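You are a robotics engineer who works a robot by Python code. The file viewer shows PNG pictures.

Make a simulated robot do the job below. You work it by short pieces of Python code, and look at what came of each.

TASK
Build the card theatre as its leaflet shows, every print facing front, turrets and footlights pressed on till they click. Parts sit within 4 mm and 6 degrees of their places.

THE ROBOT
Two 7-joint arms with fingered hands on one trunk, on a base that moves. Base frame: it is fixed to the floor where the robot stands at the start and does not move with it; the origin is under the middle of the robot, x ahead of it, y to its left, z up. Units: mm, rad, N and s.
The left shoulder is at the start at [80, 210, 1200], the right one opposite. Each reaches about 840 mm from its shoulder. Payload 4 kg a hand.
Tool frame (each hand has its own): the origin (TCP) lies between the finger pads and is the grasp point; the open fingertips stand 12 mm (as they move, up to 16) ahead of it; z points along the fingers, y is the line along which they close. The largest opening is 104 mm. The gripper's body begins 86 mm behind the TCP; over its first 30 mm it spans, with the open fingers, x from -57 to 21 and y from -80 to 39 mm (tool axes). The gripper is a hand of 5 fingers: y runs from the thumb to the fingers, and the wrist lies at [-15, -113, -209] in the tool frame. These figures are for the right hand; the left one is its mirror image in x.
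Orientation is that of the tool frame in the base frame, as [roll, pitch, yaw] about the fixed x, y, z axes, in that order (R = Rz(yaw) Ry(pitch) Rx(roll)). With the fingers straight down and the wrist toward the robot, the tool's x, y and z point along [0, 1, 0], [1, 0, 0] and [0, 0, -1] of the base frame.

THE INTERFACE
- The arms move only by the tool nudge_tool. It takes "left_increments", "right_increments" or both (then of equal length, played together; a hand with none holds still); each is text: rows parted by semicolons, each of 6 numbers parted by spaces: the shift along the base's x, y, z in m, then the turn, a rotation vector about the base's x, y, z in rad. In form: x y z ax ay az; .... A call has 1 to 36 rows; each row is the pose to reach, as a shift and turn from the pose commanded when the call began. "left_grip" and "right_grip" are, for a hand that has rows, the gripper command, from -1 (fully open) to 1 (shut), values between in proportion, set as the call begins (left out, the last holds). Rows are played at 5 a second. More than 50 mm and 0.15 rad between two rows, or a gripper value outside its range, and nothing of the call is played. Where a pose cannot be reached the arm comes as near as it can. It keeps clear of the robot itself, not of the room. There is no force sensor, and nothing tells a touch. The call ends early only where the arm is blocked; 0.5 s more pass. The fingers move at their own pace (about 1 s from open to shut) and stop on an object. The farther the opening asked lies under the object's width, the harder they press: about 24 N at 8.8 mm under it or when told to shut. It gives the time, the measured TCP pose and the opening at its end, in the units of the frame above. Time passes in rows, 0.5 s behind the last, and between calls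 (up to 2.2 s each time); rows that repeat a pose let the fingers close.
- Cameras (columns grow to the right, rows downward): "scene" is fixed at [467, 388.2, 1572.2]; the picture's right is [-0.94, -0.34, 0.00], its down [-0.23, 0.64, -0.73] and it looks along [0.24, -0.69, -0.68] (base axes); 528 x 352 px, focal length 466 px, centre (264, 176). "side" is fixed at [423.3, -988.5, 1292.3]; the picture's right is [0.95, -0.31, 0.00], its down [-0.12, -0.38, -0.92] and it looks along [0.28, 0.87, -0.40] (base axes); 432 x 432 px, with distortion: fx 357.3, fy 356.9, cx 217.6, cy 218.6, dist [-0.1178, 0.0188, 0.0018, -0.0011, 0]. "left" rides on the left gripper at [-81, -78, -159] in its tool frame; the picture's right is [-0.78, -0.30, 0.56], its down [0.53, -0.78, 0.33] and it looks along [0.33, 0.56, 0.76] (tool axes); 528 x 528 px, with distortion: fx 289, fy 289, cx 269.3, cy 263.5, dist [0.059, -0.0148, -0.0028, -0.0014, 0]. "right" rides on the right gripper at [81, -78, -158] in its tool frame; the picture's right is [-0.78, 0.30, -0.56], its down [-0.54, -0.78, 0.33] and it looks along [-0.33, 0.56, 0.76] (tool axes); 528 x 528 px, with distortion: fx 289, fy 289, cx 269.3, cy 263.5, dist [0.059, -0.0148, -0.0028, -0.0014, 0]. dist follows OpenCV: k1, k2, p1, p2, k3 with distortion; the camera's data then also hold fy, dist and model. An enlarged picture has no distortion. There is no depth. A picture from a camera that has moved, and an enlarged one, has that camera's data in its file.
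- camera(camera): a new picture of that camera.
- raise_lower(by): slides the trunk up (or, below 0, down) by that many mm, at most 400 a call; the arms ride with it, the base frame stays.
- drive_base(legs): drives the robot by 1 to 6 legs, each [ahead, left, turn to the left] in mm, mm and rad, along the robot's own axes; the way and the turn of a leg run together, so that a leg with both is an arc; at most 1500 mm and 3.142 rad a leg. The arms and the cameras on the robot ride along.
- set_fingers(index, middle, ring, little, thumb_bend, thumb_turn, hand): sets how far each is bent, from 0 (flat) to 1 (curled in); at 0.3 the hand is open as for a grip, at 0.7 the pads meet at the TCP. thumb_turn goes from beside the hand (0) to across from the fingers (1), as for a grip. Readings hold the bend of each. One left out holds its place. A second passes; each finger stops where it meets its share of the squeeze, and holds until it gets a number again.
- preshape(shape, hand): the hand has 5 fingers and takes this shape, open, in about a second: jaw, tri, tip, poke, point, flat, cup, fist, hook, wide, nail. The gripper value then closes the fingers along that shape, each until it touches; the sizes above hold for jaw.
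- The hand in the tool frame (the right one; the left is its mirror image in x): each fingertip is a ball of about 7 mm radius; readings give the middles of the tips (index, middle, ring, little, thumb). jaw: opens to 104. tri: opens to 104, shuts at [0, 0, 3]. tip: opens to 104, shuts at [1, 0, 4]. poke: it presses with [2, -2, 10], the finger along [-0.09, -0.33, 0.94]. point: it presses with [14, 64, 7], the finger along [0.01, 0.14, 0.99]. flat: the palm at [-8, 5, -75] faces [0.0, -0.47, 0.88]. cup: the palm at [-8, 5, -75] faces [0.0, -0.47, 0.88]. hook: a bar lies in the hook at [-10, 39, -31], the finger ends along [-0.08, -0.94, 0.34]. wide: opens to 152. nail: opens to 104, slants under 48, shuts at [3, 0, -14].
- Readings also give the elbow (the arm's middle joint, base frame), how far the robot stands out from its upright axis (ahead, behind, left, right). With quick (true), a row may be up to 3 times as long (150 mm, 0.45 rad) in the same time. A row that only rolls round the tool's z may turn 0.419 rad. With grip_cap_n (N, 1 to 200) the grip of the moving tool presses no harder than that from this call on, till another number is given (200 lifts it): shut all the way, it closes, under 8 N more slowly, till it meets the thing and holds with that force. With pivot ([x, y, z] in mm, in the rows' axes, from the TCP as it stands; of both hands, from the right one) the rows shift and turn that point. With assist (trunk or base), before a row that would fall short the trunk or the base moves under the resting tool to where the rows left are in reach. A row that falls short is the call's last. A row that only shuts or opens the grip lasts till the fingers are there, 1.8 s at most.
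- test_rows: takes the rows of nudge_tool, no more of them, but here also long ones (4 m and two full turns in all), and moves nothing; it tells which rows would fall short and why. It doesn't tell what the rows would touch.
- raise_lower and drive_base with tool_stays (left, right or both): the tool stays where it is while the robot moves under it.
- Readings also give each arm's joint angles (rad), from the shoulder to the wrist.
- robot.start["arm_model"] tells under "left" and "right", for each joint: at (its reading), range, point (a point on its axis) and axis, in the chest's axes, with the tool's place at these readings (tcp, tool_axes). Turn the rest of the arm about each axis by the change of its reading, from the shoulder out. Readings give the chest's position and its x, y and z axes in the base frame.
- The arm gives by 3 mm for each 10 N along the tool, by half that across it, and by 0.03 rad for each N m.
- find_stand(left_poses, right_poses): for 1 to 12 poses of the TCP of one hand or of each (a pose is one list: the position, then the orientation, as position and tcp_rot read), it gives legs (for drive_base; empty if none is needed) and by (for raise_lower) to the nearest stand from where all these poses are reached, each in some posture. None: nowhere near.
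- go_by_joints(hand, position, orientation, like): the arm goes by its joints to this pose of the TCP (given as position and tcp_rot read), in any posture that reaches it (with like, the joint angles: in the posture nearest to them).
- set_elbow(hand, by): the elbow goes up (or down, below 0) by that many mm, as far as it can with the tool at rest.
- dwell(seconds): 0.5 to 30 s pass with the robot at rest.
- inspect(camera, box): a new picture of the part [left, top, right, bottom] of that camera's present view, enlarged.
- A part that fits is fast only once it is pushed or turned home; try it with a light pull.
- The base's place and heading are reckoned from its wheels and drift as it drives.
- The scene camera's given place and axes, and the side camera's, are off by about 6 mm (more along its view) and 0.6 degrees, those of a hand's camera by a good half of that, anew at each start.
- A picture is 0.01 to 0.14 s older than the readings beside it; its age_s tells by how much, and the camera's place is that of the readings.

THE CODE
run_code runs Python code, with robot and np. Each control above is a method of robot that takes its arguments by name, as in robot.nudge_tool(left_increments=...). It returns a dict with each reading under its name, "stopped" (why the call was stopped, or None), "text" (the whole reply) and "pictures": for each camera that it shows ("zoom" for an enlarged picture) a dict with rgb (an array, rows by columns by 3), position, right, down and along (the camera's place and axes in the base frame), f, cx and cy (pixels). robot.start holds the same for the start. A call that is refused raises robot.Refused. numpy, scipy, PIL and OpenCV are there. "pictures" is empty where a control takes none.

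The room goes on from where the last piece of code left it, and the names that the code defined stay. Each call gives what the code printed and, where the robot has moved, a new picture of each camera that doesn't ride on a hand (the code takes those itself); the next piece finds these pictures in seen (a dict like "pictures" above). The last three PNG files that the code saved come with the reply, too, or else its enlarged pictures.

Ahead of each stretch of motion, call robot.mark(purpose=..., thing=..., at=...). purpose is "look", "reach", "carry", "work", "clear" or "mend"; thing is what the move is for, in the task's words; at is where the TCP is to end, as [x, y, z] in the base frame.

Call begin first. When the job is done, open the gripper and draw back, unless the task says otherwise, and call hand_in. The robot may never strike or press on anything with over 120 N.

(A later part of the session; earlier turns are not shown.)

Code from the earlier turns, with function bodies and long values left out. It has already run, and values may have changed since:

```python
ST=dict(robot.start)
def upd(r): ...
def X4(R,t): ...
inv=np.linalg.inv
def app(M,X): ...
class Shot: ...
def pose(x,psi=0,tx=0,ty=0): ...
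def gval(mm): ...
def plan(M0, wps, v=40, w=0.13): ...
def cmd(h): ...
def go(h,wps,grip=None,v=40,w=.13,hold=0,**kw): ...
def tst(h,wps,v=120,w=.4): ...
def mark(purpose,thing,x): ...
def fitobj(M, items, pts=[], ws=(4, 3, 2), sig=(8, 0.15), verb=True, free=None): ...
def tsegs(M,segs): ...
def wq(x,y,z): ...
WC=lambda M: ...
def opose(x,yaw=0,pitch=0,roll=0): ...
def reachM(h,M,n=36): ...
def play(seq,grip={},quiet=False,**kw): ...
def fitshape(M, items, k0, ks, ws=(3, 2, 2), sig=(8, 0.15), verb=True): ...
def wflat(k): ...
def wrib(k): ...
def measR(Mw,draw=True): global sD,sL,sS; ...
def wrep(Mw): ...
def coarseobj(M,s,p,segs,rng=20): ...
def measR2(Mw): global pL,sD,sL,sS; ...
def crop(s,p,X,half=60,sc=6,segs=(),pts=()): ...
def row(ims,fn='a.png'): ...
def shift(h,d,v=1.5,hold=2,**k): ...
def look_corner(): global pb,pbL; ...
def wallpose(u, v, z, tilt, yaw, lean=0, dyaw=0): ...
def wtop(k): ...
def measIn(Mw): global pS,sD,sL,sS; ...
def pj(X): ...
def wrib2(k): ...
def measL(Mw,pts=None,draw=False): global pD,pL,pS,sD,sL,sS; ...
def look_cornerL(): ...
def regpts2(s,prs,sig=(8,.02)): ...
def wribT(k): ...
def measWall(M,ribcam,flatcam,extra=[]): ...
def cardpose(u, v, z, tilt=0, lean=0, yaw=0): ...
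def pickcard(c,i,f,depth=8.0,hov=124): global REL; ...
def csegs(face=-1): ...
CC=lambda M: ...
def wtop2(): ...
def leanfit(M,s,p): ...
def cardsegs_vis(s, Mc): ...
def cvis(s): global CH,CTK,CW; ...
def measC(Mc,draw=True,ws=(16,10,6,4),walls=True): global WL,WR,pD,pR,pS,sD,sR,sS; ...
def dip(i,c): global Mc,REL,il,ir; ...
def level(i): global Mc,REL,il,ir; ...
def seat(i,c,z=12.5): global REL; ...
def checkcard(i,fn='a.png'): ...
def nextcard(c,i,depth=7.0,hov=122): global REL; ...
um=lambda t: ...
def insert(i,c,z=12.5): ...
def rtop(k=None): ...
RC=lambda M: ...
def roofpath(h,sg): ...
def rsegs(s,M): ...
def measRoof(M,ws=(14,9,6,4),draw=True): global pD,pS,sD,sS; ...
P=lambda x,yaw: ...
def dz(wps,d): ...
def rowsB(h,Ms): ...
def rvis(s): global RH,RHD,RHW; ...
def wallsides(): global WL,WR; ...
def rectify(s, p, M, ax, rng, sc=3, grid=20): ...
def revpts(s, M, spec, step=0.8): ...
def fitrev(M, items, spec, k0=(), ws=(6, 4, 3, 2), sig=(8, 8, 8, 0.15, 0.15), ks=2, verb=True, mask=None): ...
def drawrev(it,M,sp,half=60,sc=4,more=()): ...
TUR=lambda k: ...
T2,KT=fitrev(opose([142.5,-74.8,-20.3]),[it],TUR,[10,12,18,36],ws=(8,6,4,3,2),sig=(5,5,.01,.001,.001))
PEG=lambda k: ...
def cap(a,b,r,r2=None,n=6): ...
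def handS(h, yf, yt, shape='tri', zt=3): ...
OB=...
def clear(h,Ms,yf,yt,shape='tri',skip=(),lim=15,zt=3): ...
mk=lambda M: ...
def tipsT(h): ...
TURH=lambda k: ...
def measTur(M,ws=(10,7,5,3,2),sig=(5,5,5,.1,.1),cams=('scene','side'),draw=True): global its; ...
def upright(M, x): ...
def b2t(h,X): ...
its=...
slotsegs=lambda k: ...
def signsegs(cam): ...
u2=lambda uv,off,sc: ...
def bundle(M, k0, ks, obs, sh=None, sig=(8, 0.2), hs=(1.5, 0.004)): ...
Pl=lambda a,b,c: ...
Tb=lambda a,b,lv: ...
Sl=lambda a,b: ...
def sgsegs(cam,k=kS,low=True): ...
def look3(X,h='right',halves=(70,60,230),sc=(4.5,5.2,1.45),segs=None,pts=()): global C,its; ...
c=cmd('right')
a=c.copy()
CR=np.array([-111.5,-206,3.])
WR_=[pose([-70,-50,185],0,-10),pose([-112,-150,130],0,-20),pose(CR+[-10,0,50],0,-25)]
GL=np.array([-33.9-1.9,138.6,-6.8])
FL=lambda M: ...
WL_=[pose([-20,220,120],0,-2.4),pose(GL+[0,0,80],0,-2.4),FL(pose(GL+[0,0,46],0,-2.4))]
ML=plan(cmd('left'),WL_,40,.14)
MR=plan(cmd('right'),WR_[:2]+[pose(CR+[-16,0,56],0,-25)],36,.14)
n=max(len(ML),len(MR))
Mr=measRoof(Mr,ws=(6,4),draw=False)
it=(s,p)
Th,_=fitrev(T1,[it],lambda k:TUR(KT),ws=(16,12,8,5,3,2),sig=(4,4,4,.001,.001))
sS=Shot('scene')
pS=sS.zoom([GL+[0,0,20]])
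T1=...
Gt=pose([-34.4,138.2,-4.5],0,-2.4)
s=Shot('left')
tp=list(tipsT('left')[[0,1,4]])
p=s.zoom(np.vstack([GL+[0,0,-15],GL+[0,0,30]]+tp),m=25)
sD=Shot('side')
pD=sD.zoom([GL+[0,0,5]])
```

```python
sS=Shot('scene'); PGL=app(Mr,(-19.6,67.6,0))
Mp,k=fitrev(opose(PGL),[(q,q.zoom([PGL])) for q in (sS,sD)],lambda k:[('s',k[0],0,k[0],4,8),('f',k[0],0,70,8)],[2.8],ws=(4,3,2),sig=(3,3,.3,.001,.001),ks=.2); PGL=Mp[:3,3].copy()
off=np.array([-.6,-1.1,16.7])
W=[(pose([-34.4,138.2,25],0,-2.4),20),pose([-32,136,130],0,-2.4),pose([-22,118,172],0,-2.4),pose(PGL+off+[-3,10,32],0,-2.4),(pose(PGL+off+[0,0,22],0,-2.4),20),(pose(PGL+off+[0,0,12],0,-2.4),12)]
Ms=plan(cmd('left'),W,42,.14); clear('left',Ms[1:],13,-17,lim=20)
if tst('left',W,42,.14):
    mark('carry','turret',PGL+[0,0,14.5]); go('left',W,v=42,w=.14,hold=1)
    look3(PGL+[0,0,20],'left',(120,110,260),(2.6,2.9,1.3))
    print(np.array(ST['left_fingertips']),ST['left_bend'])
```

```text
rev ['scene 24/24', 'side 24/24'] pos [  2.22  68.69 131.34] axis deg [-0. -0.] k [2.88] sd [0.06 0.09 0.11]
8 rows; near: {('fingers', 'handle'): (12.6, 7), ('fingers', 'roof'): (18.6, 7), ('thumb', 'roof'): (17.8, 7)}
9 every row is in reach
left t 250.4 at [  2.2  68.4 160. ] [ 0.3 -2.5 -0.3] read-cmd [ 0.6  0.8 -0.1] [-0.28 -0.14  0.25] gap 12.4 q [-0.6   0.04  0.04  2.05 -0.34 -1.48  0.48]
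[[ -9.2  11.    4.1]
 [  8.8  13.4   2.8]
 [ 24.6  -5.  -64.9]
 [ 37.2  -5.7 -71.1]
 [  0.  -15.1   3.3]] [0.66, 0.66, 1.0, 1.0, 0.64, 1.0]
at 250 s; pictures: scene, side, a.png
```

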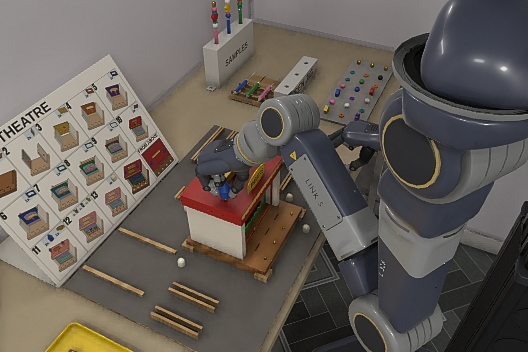

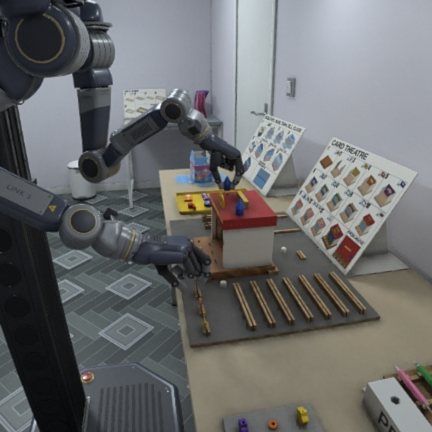

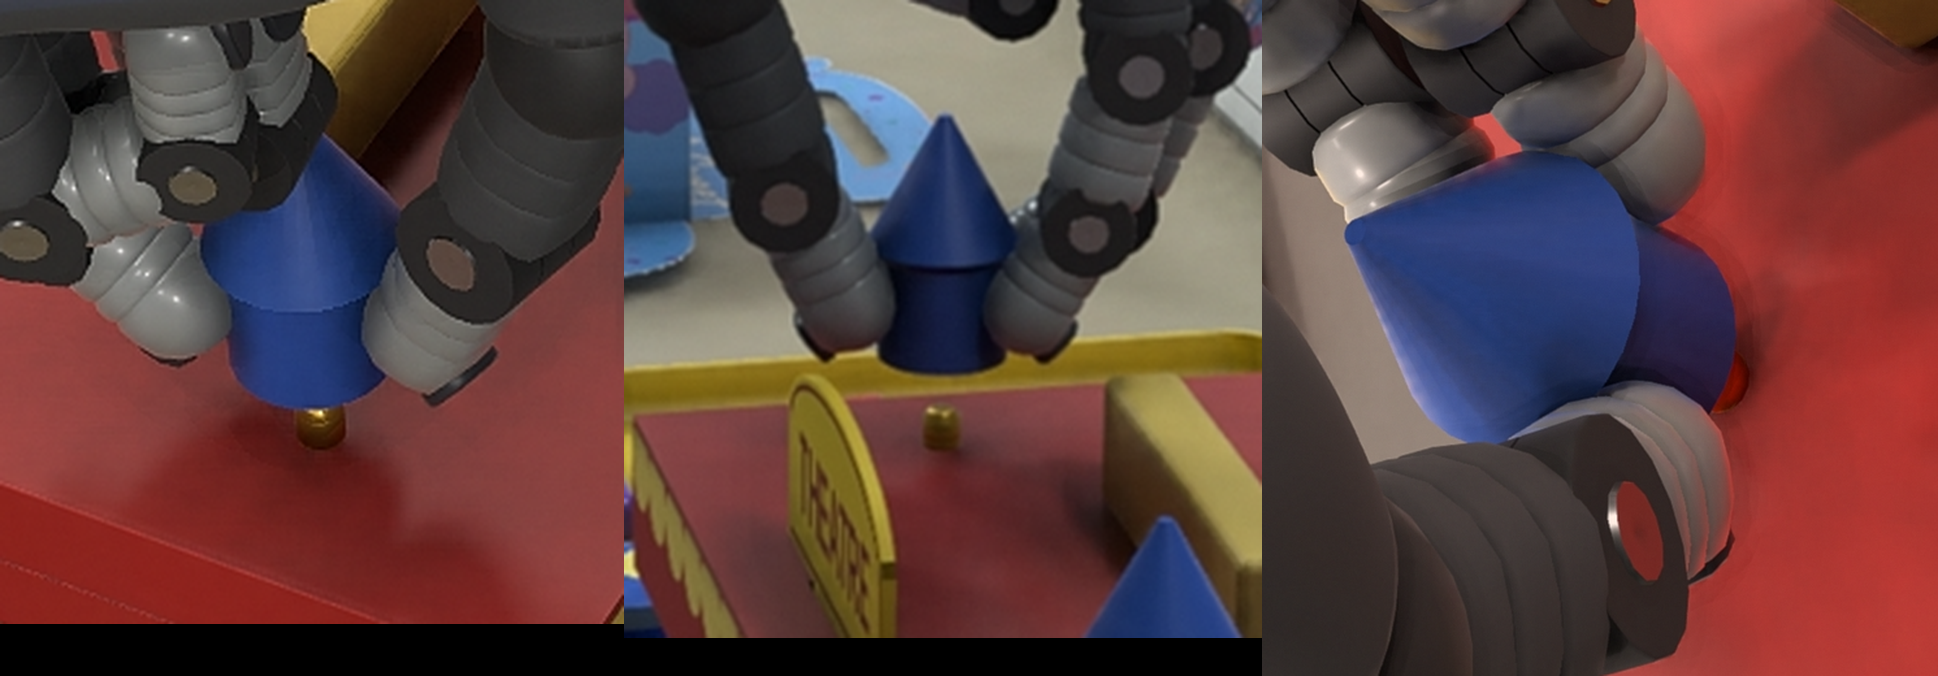

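```python
TURL=lambda k:[('r',KT[1],KT[2],.5,KT[3],18),('f',KT[0],0,60,16),('f',KT[1],KT[2],(-70,45),16),('l',KT[0],0,KT[0],6,5)]
def measTurL(M,ws=(10,7,5,3,2),sig=(5,5,5,.1,.1)):
    global its
    X=app(M,(0,0,15)); its=[(q,q.zoom([X]),sp) for q,sp in ((Shot('scene'),TURL),(Shot('side'),TURH))]
    M,_=fitrev(M,its,TURH,ws=ws,sig=sig); row([drawrev(i,M,i[2](0),80,5.5) for i in its]); return M
Mt=measTurL(opose(PGL+[0.5,0,13]))
```

```text
rev ['scene 45/52', 'side 64/64'] pos [  2.11  69.18 145.86] axis deg [-0.2 -0.5] k [] sd [0.1  0.12 0.05]
at 250 s; pictures: a.png
```

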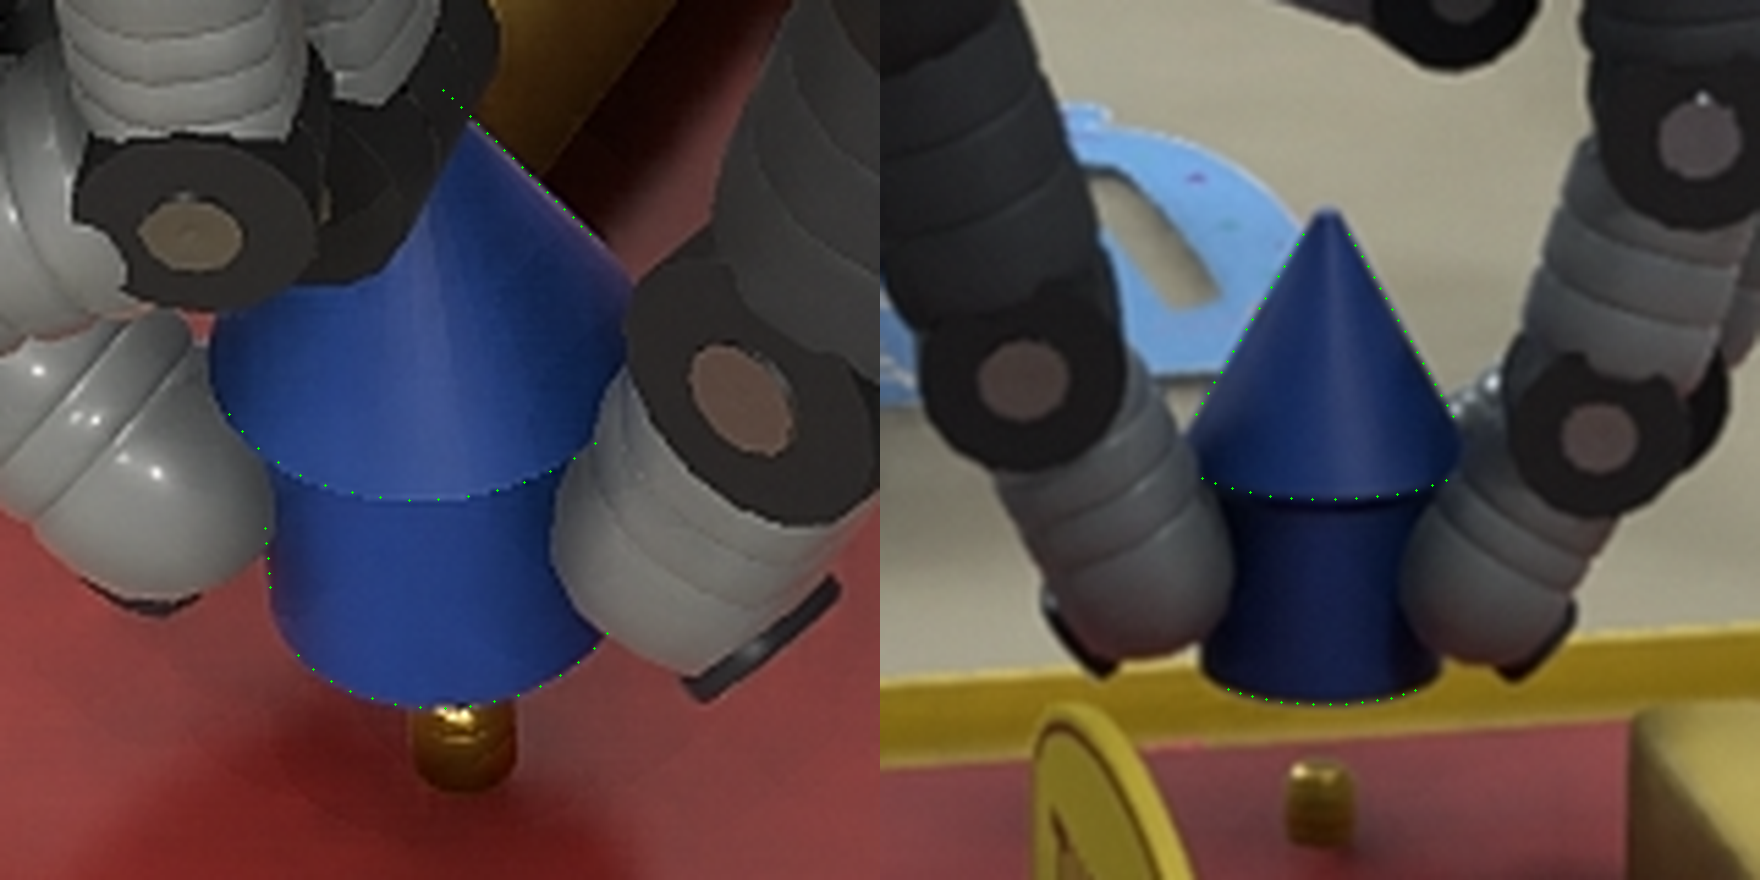

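```python
REL=inv(Mt)@cmd('left'); mark('work','turret',PGL+[0,0,14])
go('left',[(upright(Mt,PGL+[0,0,8])@REL,4),(upright(Mt,PGL+[0,0,1])@REL,2.4)],w=.04,hold=1)
Mt=measTurL(upright(Mt,PGL+[0,0,1.5]))
```

```text
left t 251.9 at [  3.6  69.  147.1] [ 0.2 -2.8 -0.7] read-cmd [1.9 1.8 0.5] [-0.18 -0.52  0.14] gap 12.3 q [-0.59  0.01  0.05  2.02 -0.34 -1.42  0.5 ]
rev ['scene 42/51', 'side 64/64'] pos [  3.05  68.79 132.21] axis deg [-0.1 -0.1] k [] sd [0.1  0.12 0.05]
at 252 s; pictures: scene, side, a.png
```

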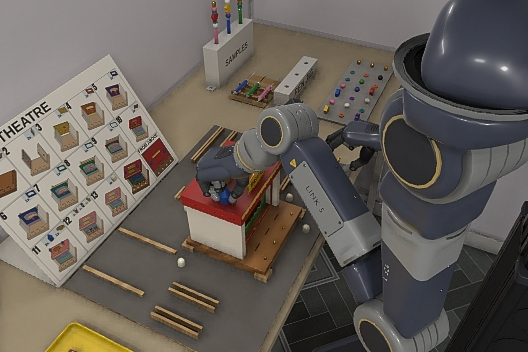

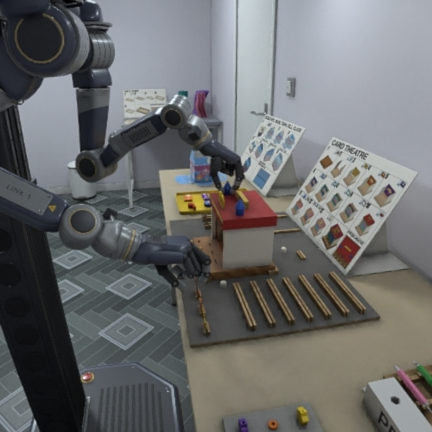

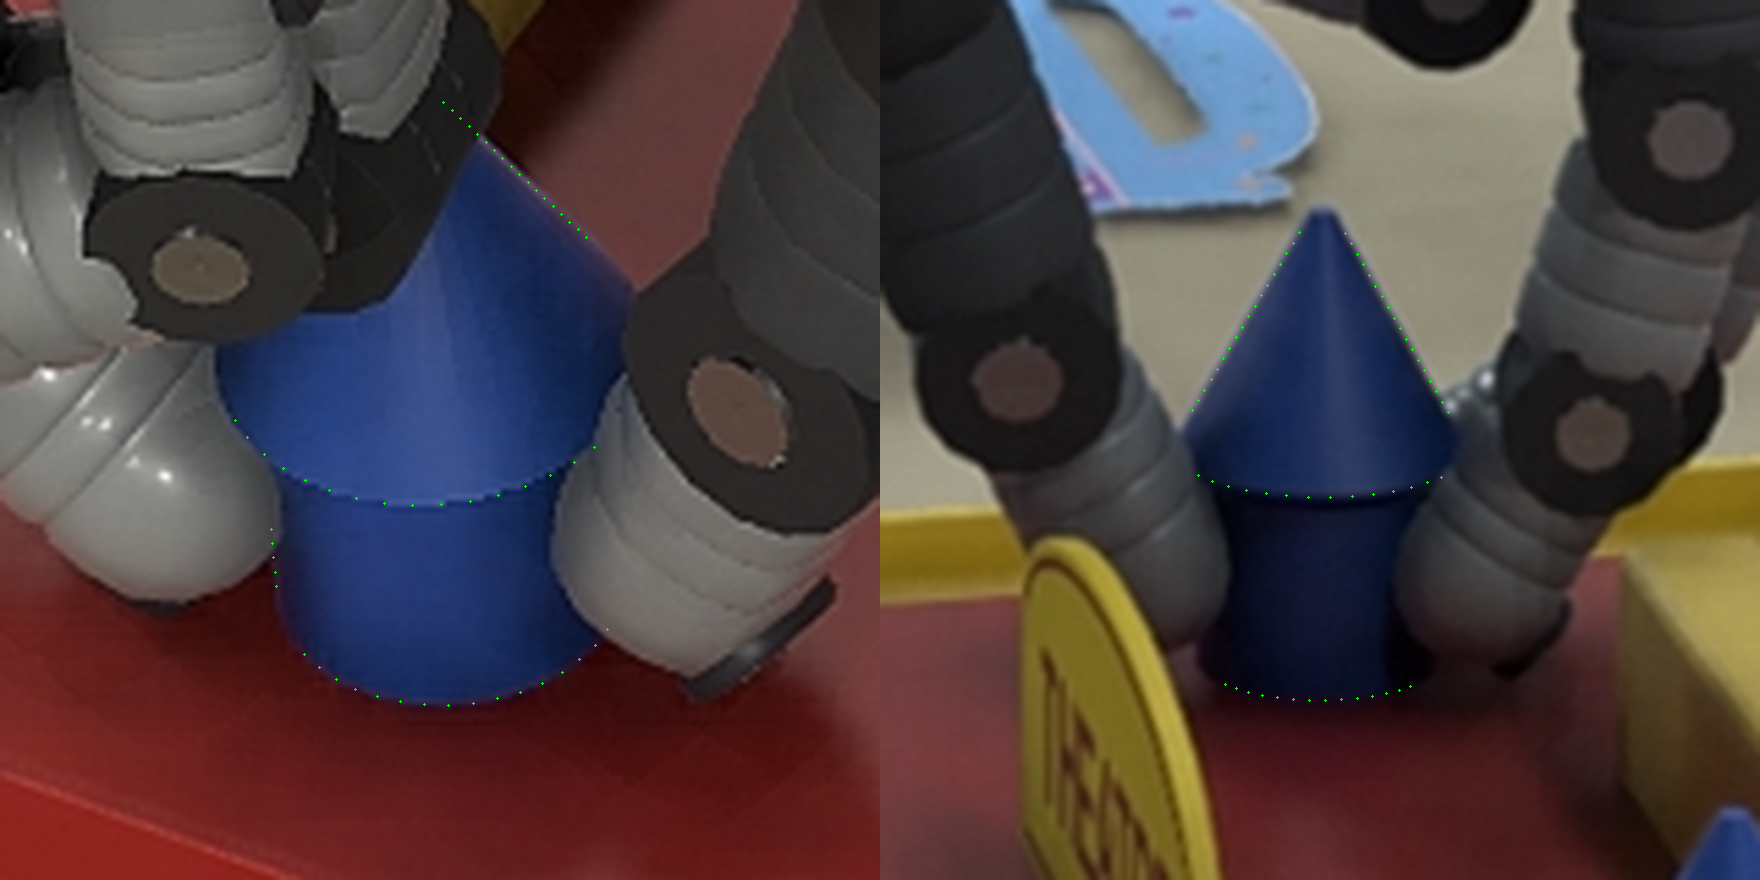

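```python
shift('left',[-0.6,0,-5.4],v=2,hold=1)
Mt=measTurL(upright(Mt,PGL+[0,0,0]),ws=(7,5,3,2)); Mr2=measRoof(Mr,ws=(5,4),draw=False); print('pressed: turret in the roof frame',app(inv(Mr2),Mt[:3,3]).round(2))
shift('left',[0,0,4.5+2.6],v=2.5,hold=1)
Mt=measTurL(upright(Mt,PGL+[0,0,2]),ws=(9,7,5,3,2)); Mr2=measRoof(Mr,ws=(9,6,4),draw=False); print('pulled: turret in the roof frame',app(inv(Mr2),Mt[:3,3]).round(2))
```

```text
left t 253.2 at [  1.6  68.5 146.1] [ 0.3 -2.8 -0.8] read-cmd [0.4 1.3 4.9] [-0.3  -0.52  0.26] gap 12.4 q [-0.59  0.01  0.04  2.02 -0.34 -1.41  0.5 ]
rev ['scene 41/50', 'side 64/64'] pos [  2.9   68.64 131.24] axis deg [-0.5 -0.7] k [] sd [0.11 0.12 0.05]
fit ['scene 248/315', 'side 277/354'] [] pos [ 22.4    0.62 130.95] zyx [ 0.14 -0.12 -0.06]
pressed: turret in the roof frame [-19.33  68.07   0.4 ]
left t 254.4 at [  2.2  69.2 146.5] [ 0.2 -2.4 -0.6] read-cmd [ 1.   1.9 -1.8] [-0.13 -0.12  0.2 ] gap 12.2 q [-0.59  0.01  0.04  2.02 -0.33 -1.43  0.49]
rev ['scene 40/52', 'side 64/64'] pos [  2.59  69.3  131.54] axis deg [-0.7 -0.8] k [] sd [0.11 0.12 0.05]
fit ['scene 210/306', 'side 269/357'] [] pos [ 22.22   1.26 131.17] zyx [ 0.31 -0.02 -0.03]
pulled: turret in the roof frame [-19.26  68.14   0.4 ]
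at 254 s; pictures: scene, side, a.png
```

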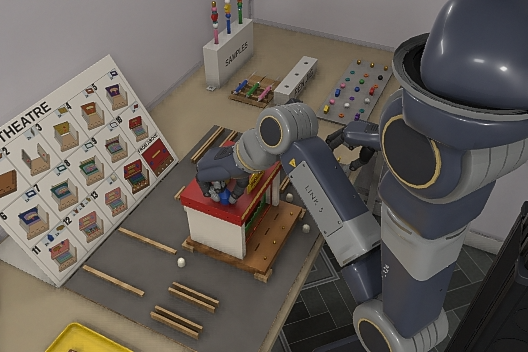

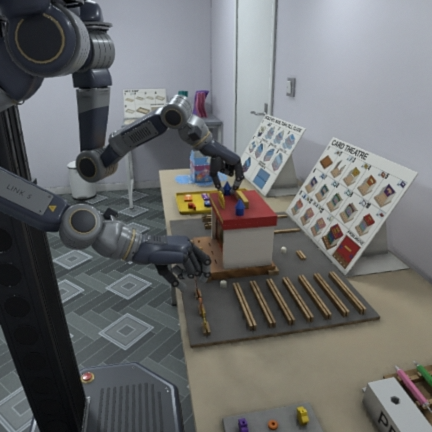

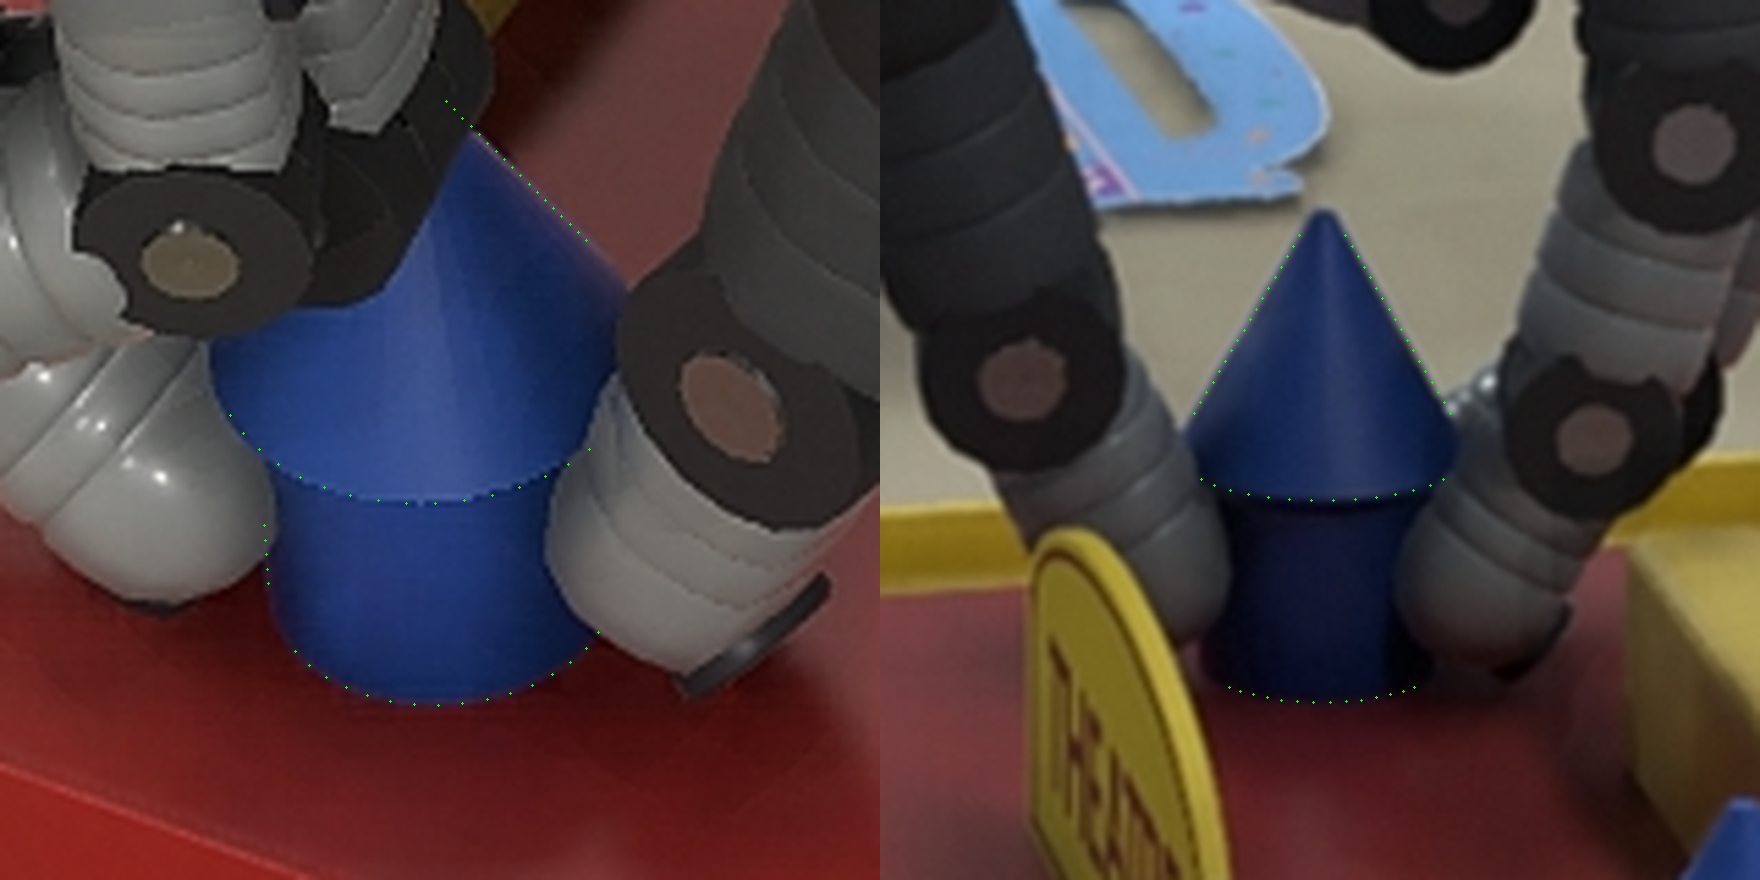

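```python
shift('left',[0,0,2.2],v=2.5,hold=1)
Mt=measTurL(upright(Mt,PGL+[0,0.5,2]),ws=(9,7,5,3,2)); Mr2=measRoof(Mr,ws=(9,6,4),draw=True); print('pulled: turret in the roof frame',app(inv(Mr2),Mt[:3,3]).round(2))
```

```text
left t 255.3 at [  2.4  68.1 148.8] [ 0.2 -2.4 -0.6] read-cmd [ 1.3  0.9 -1.7] [-0.13 -0.12  0.2 ] gap 12.2 q [-0.59  0.02  0.04  2.02 -0.33 -1.44  0.49]
rev ['scene 46/51', 'side 64/64'] pos [  2.87  69.5  134.38] axis deg [-0.3 -1.7] k [] sd [0.1  0.12 0.05]
fit ['scene 229/314', 'side 290/358'] [] pos [ 22.43   1.53 132.8 ] zyx [ 0.18 -0.04  1.06]
pulled: turret in the roof frame [-19.35  68.05   0.33]
at 255 s; pictures: scene, side, a.png
```

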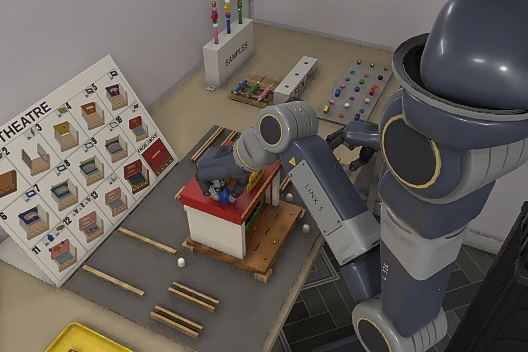

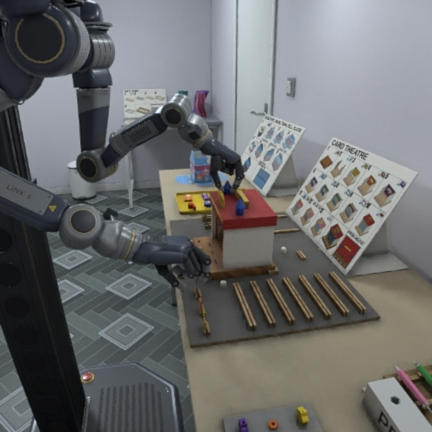

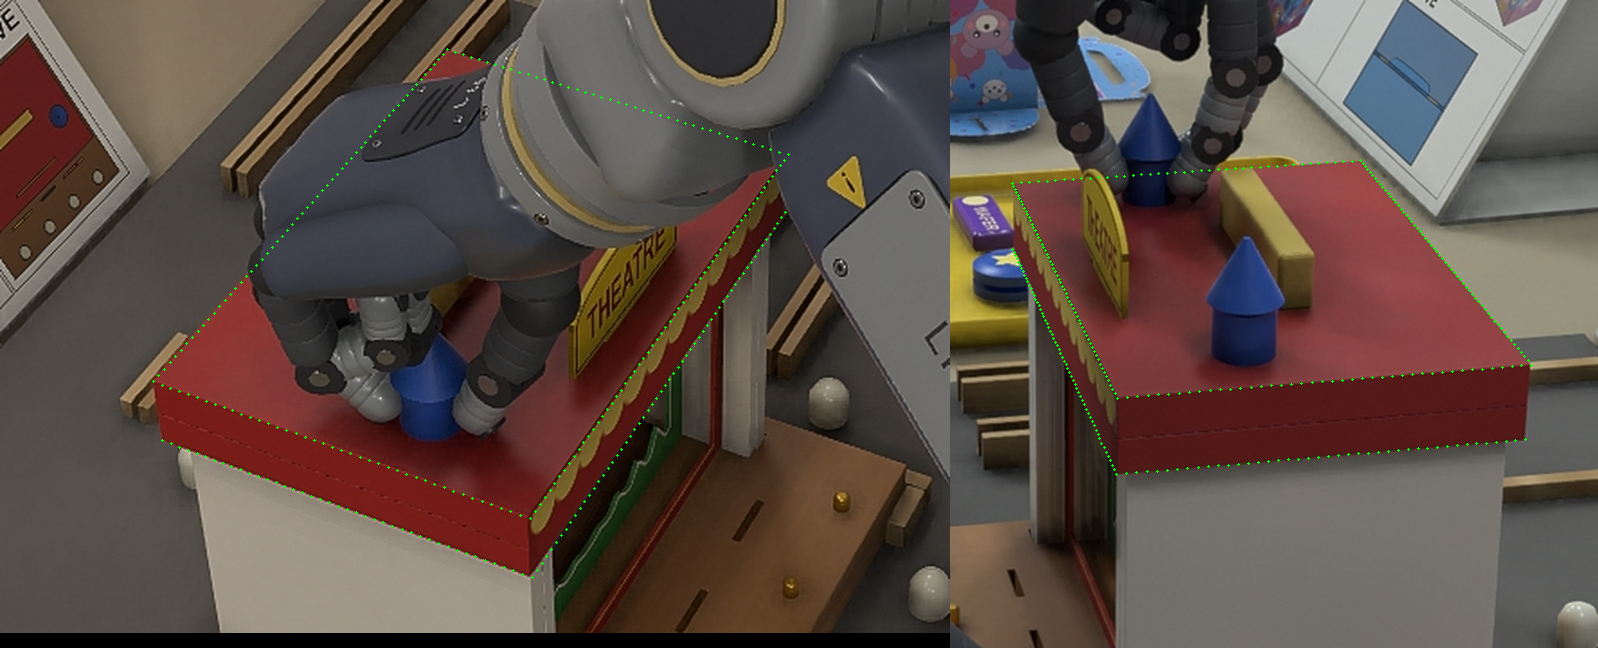

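```python
sS=Shot('scene'); sD=Shot('side'); ims=[]
FT0={'F1':(-115.2,-55.1),'F2':(-46.6,-124.6),'F3':(147.2,3.1),'F4':(75.5,135.5)}
for n,q in (('F2',sS),('F4',sS),('F2',sD),('F3',sD)):
    X=np.r_[FT0[n],-12]; ims.append(crop(q,q.zoom([X]),X,40,6,pts=[X+[0,0,-9.3],X+[0,0,10]])[0])
row(ims)
```

```text
at 255 s; pictures: a.png
```

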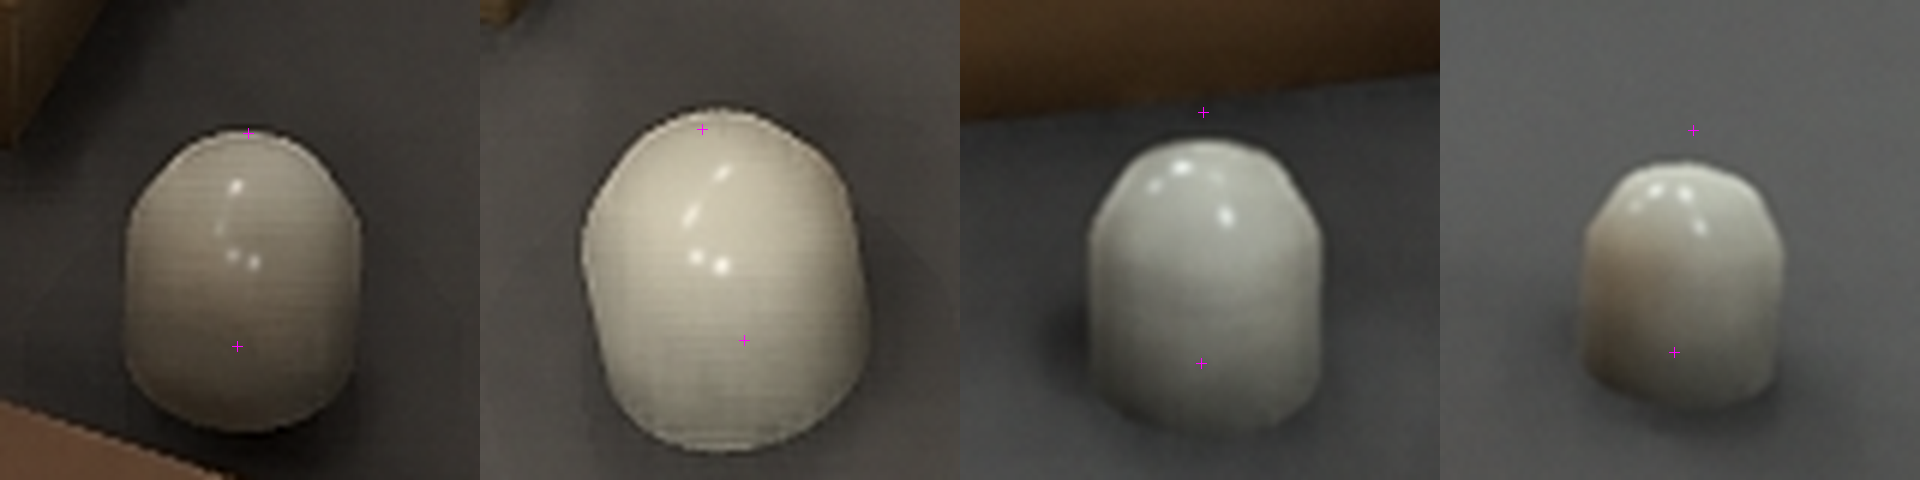

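```python
FOOT=lambda k:[('s',k[0],0,k[0],k[1],10),('s',k[0],k[1],k[2],k[3],6),('f',k[0],0,80,14),('b',k[2],k[3],60,10)]
it=[(q,q.zoom([np.r_[FT0['F2'],-12]])) for q in (sS,sD)]
F2,KF=fitrev(opose(np.r_[FT0['F2'],-21.3]),it,FOOT,[8,10.5,5,15.5],ws=(5,4,3,2),sig=(4,4,2,.001,.001)); ims=[drawrev(i,F2,FOOT(KF),40,6) for i in it]
FT={'F2':F2}
for n,qs in (('F1',(sS,sD)),('F3',(sD,)),('F4',(sS,))):
    it=[(q,q.zoom([np.r_[FT0[n],-12]])) for q in qs]
    FT[n],_=fitrev(opose(np.r_[FT0[n],-21.3]),it,lambda k:FOOT(KF),ws=(7,5,4,3,2),sig=(4,4,.3,.001,.001)); ims+=[drawrev(i,FT[n],FOOT(KF),40,6) for i in it[:1]]
row(ims[:4],'a.png')
OB['turL']=((-9,57,131),(15,81,170))
for n in FT: x=FT[n][:3,3]; OB[n]=(x+[-8,-8,0],x+[8,8,16])
FIG={'duck':((-50.6,28,0),(-48.2,64,37)),'bear':((-50.6,-13,0),(-48.2,13,38)),'crab':((-50.6,-64,0),(-48.2,-28,37))}
PEGS=[np.array([-76.7,v,0]) for v in (65.5,21.7,-21.8,-65.7)]
OB['house']=((-26.8,-86,0),(82,86.5,110)); OB['wallL']=((-37.5,77,0),(82,86.5,110)); OB['wallR']=((-37.5,-86,0),(82,-77,110))
def mind(h,M,yf,yt,shape,obs,zt=3):
    S=np.vstack(list(handS(h,yf,yt,shape,zt).values())); X=app(M,S[:,:3]); best=(99,'')
    for n,b in obs.items():
        d=(np.linalg.norm(np.maximum(0,np.maximum(np.array(b[0])-X,X-np.array(b[1]))),axis=1)-S[:,3]).min()
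        if d<best[0]: best=(round(float(d)),n)
    return best
def pinchpose(x,psi,tx,ty): M=pose(x,psi,tx,ty); return M@X4(np.eye(3),np.array([0,0,-3.5]))
SH={'left':np.array([-324,211,499.]),'right':np.array([-324,-205,499.])}
def wd(h,M): return round(float(np.linalg.norm(app(M,(15 if h=='left' else -15,-113,-209))-SH[h])))
base={k:v for k,v in OB.items() if k not in ('mat','plate','figst') and k[0]!='F'}
for ty in (20,28,35):
  for ps in (-30,-45,-60,-75,-90):
    out=[]
    for i,pg in enumerate(PEGS):
        o=dict(base,**FIG); o.update({f'n{j}':(q+[-8,-8,0],q+[8,8,16]) for j,q in enumerate(PEGS) if j!=i})
        out.append(min(mind('right',pinchpose(pg+[0,0,z],ps,-2,ty),19,-20,'tip',o) for z in (9.5,20,35)))
    print('right B',ty,ps,out,wd('right',pinchpose(PEGS[3],ps,-2,ty)))
for ty in (-25,-35):
  for ps in (45,60,75,90):
    out=[]
    for i,pg in enumerate(PEGS):
        o=dict(base,**FIG); o.update({f'n{j}':(q+[-8,-8,0],q+[8,8,16]) for j,q in enumerate(PEGS) if j!=i})
        out.append(min(mind('right',pinchpose(pg+[0,0,z],ps,-2,ty),19,-20,'tip',o) for z in (9.5,20,35)))
    print('right A',ty,ps,out,wd('right',pinchpose(PEGS[3],ps,-2,ty)))
```

```text
rev ['scene 56/56', 'side 52/54'] pos [ -46.53 -124.89  -21.7 ] axis deg [-0.  0.] k [ 7.39 10.29  5.48 14.01] sd [0.04 0.06 0.11]
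rev ['scene 56/56', 'side 6/10'] pos [-115.51  -54.69  -21.23] axis deg [-0.  0.] k [] sd [0.05 0.1  0.11]
rev ['side 52/54'] pos [146.78   2.01 -21.32] axis deg [ 0. -0.] k [] sd [0.23 0.53 0.3 ]
rev ['scene 55/56'] pos [ 75.76 135.76 -21.33] axis deg [-0.  0.] k [] sd [0.17 0.18 0.3 ]
right B 20 -30 [(-8, 'duck'), (-8, 'bear'), (-8, 'crab'), (4, 'wallR')] 347
right B 20 -45 [(-2, 'duck'), (-2, 'bear'), (-2, 'crab'), (11, 'wallR')] 363
right B 20 -60 [(3, 'n1'), (3, 'n2'), (3, 'n3'), (8, 'n2')] 384
right B 20 -75 [(1, 'n1'), (0, 'n2'), (1, 'n3'), (2, 'n2')] 408
right B 20 -90 [(0, 'n1'), (-1, 'n0'), (-1, 'n1'), (-1, 'n2')] 434
right B 28 -30 [(-6, 'duck'), (-6, 'bear'), (-6, 'crab'), (7, 'crab')] 349
right B 28 -45 [(0, 'duck'), (0, 'bear'), (0, 'crab'), (12, 'crab')] 363
right B 28 -60 [(2, 'n1'), (2, 'n2'), (2, 'n3'), (9, 'n2')] 383
right B 28 -75 [(0, 'n1'), (0, 'n2'), (0, 'n3'), (3, 'n2')] 408
right B 28 -90 [(0, 'n1'), (-1, 'n0'), (-2, 'n1'), (-1, 'n2')] 435
right B 35 -30 [(-5, 'duck'), (-5, 'bear'), (-5, 'crab'), (7, 'crab')] 356
right B 35 -45 [(1, 'duck'), (1, 'bear'), (1, 'crab'), (12, 'crab')] 368
right B 35 -60 [(1, 'n1'), (1, 'n2'), (2, 'n3'), (10, 'n2')] 387
right B 35 -75 [(0, 'n1'), (-1, 'n2'), (0, 'n3'), (4, 'n2')] 412
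right B 35 -90 [(0, 'n1'), (-2, 'n0'), (-2, 'n1'), (-2, 'n2')] 440
right A -25 45 [(3, 'roof'), (1, 'duck'), (1, 'bear'), (1, 'crab')] 341
right A -25 60 [(6, 'roof'), (1, 'n0'), (1, 'n1'), (1, 'n2')] 336
right A -25 75 [(3, 'n1'), (0, 'n0'), (-1, 'n1'), (0, 'n2')] 339
right A -25 90 [(-1, 'n1'), (-1, 'n2'), (-1, 'n3'), (0, 'n2')] 349
right A -35 45 [(13, 'duck'), (2, 'duck'), (1, 'n1'), (2, 'crab')] 357
right A -35 60 [(10, 'n1'), (-1, 'n0'), (-1, 'n1'), (-1, 'n2')] 346
right A -35 75 [(4, 'n1'), (-1, 'n0'), (-1, 'n1'), (-1, 'n2')] 343
right A -35 90 [(-2, 'n1'), (-2, 'n2'), (-2, 'n3'), (0, 'n2')] 349
at 255 s; pictures: a.png
```

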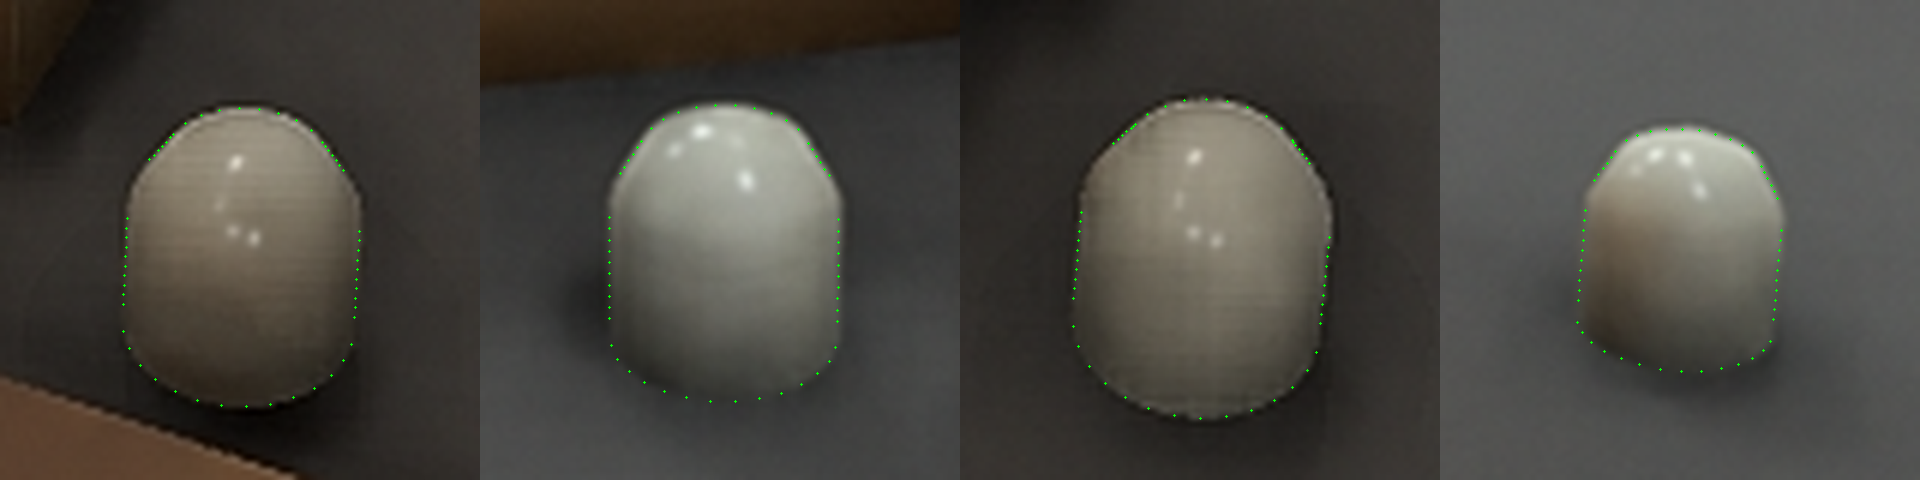

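```python
print('scene cam',sS.M[:3,3].round(),'side cam',sD.M[:3,3].round(),'elbows',b2t('left',ST['left_elbow']).round(),b2t('right',ST['right_elbow']).round())
OB['rackL']=((-70,180,-20),(60,260,-3))
def obs_for(n): return {k:v for k,v in dict(OB,**FIG).items() if k not in ('mat',n,'figst')}
for h,n,ty,pss in (('left','F4',-26,(20,0,-20,-40)),('left','F3',-26,(-30,-45,-60,-75)),('right','F1',26,(-70,-50,-30,0)),('right','F2',26,(-70,-50,-30,0))):
    for ps in pss:
        x=FT[n][:3,3]; print(h,n,ps,min(mind(h,pinchpose(x+[0,0,z],ps,-2,ty),20,-21,'tip',obs_for(n)) for z in (10,25,45,70)),wd(h,pinchpose(x+[0,0,10],ps,-2,ty)))
def elbow_down(h,M):
    W=app(M,(15 if h=='left' else -15,-113,-209)); S=SH[h]; d=W-S; L=np.linalg.norm(d); d/=L; n=np.array([0,0,-1.])+d*d[2]; n/=np.linalg.norm(n); return (S+W)/2+n*np.sqrt(max(0,300**2-L*L/4)),W
def segd(a,b,c,d):
    A=np.linspace(a,b,60); B=np.linspace(c,d,30); return np.linalg.norm(A[:,None]-B[None],axis=2).min()
for x,ps in ((FT['F4'][:3,3]+[0,0,50],0),(FT['F4'][:3,3]+[0,0,50],-20),(FT['F4'][:3,3]+[0,0,50],-40),(FT['F4'][:3,3]+[0,60,60],-20)):
    E,W=elbow_down('left',pinchpose(x,ps,-2,-26)); print(ps,E.round(),W.round(),[round(segd(sS.M[:3,3],np.array(t,float),E,W)) for t in ((-49,46,0),(-49,0,0),(-49,-46,0))])
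```

```text
scene cam [-319.  573.  744.] side cam [-188. -799.  455.] elbows [-338.  219.  197.] [-580. -203.  341.]
left F4 20 (-2, 'turL') 415
left F4 0 (12, 'rackL') 434
left F4 -20 (16, 'rackL') 467
left F4 -40 (10, 'rackL') 508
left F3 -30 (2, 'signst') 538
left F3 -45 (4, 'signst') 570
left F3 -60 (8, 'signst') 604
left F3 -75 (13, 'signst') 639
right F1 -70 (11, 'plate') 406
right F1 -50 (2, 'plate') 376
right F1 -30 (-6, 'plate') 354
right F1 0 (-8, 'plate') 344
right F2 -70 (-6, 'plate') 390
right F2 -50 (2, 'plate') 366
right F2 -30 (11, 'plate') 355
right F2 0 (22, 'plate') 367
0 [-342.  209.  200.] [-44. 242. 209.] [33, 58, 82]
-20 [-294.  217.  201.] [  0. 277. 209.] [48, 71, 94]
-40 [-240.  230.  212.] [ 53. 294. 209.] [47, 70, 92]
-20 [-279.  228.  203.] [  0. 337. 219.] [69, 91, 112]
at 255 s; pictures: none, as the robot has not moved
```

```python
c=cmd('left'); c1=c.copy(); c1[2,3]-=3.8; a=c1.copy(); a[2,3]=197
WAIT=pinchpose(FT['F4'][:3,3]+[10,50,70],-20,-2,-26)
W=[pose([25,130,195],-6,-2,-10),pose([70,185,120],-16,-2,-22),WAIT]
clear('left',plan(a,W,42,.14),23,-24,lim=25)
if tst('left',[c1,a]+W,42,.14):
    go('left',[c1],v=2.2,quiet=True)
    mark('clear','turret',WAIT[:3,3])
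    play({'left':[c1,c1]+plan(c1,[(a,22)]+W,42,.14)},{'left':gval(32)})
    Mr=measRoof(Mr,ws=(6,4),draw=False)
    s=Shot('right'); p=s.zoom([(-112,-130,-20),(-112,-280,-20),(-112,-130,30),(-112,-280,30)],m=10)
    row([s.draw(s.full,[],None,1.7),s.draw(p,[],None,1.9)],'a.png')
    rectify(s,p,opose([-112,0,0]),(1,2),(-120,-290,45,-30),9,10).save('b.png')
```

```text
7 rows; near: {('fingers', 'turL'): (21.7, 0), ('thumb', 'turL'): (16.6, 0)}
9 every row is in reach
left t 260.3 at [ 87.6 189.3  50.2] [-19.8  -2.1 -26. ] read-cmd [ 1.4  2.  -1.7] [-0.05 -0.06  0.19] gap 31.5 q [-0.05  0.29  0.51  1.32  0.64 -1.37 -0.72]
fit ['scene 292/361', 'side 334/360'] [] pos [ 22.66   0.88 131.14] zyx [0.03 0.1  0.04]
at 260 s; pictures: scene, side, a.png, b.png
```

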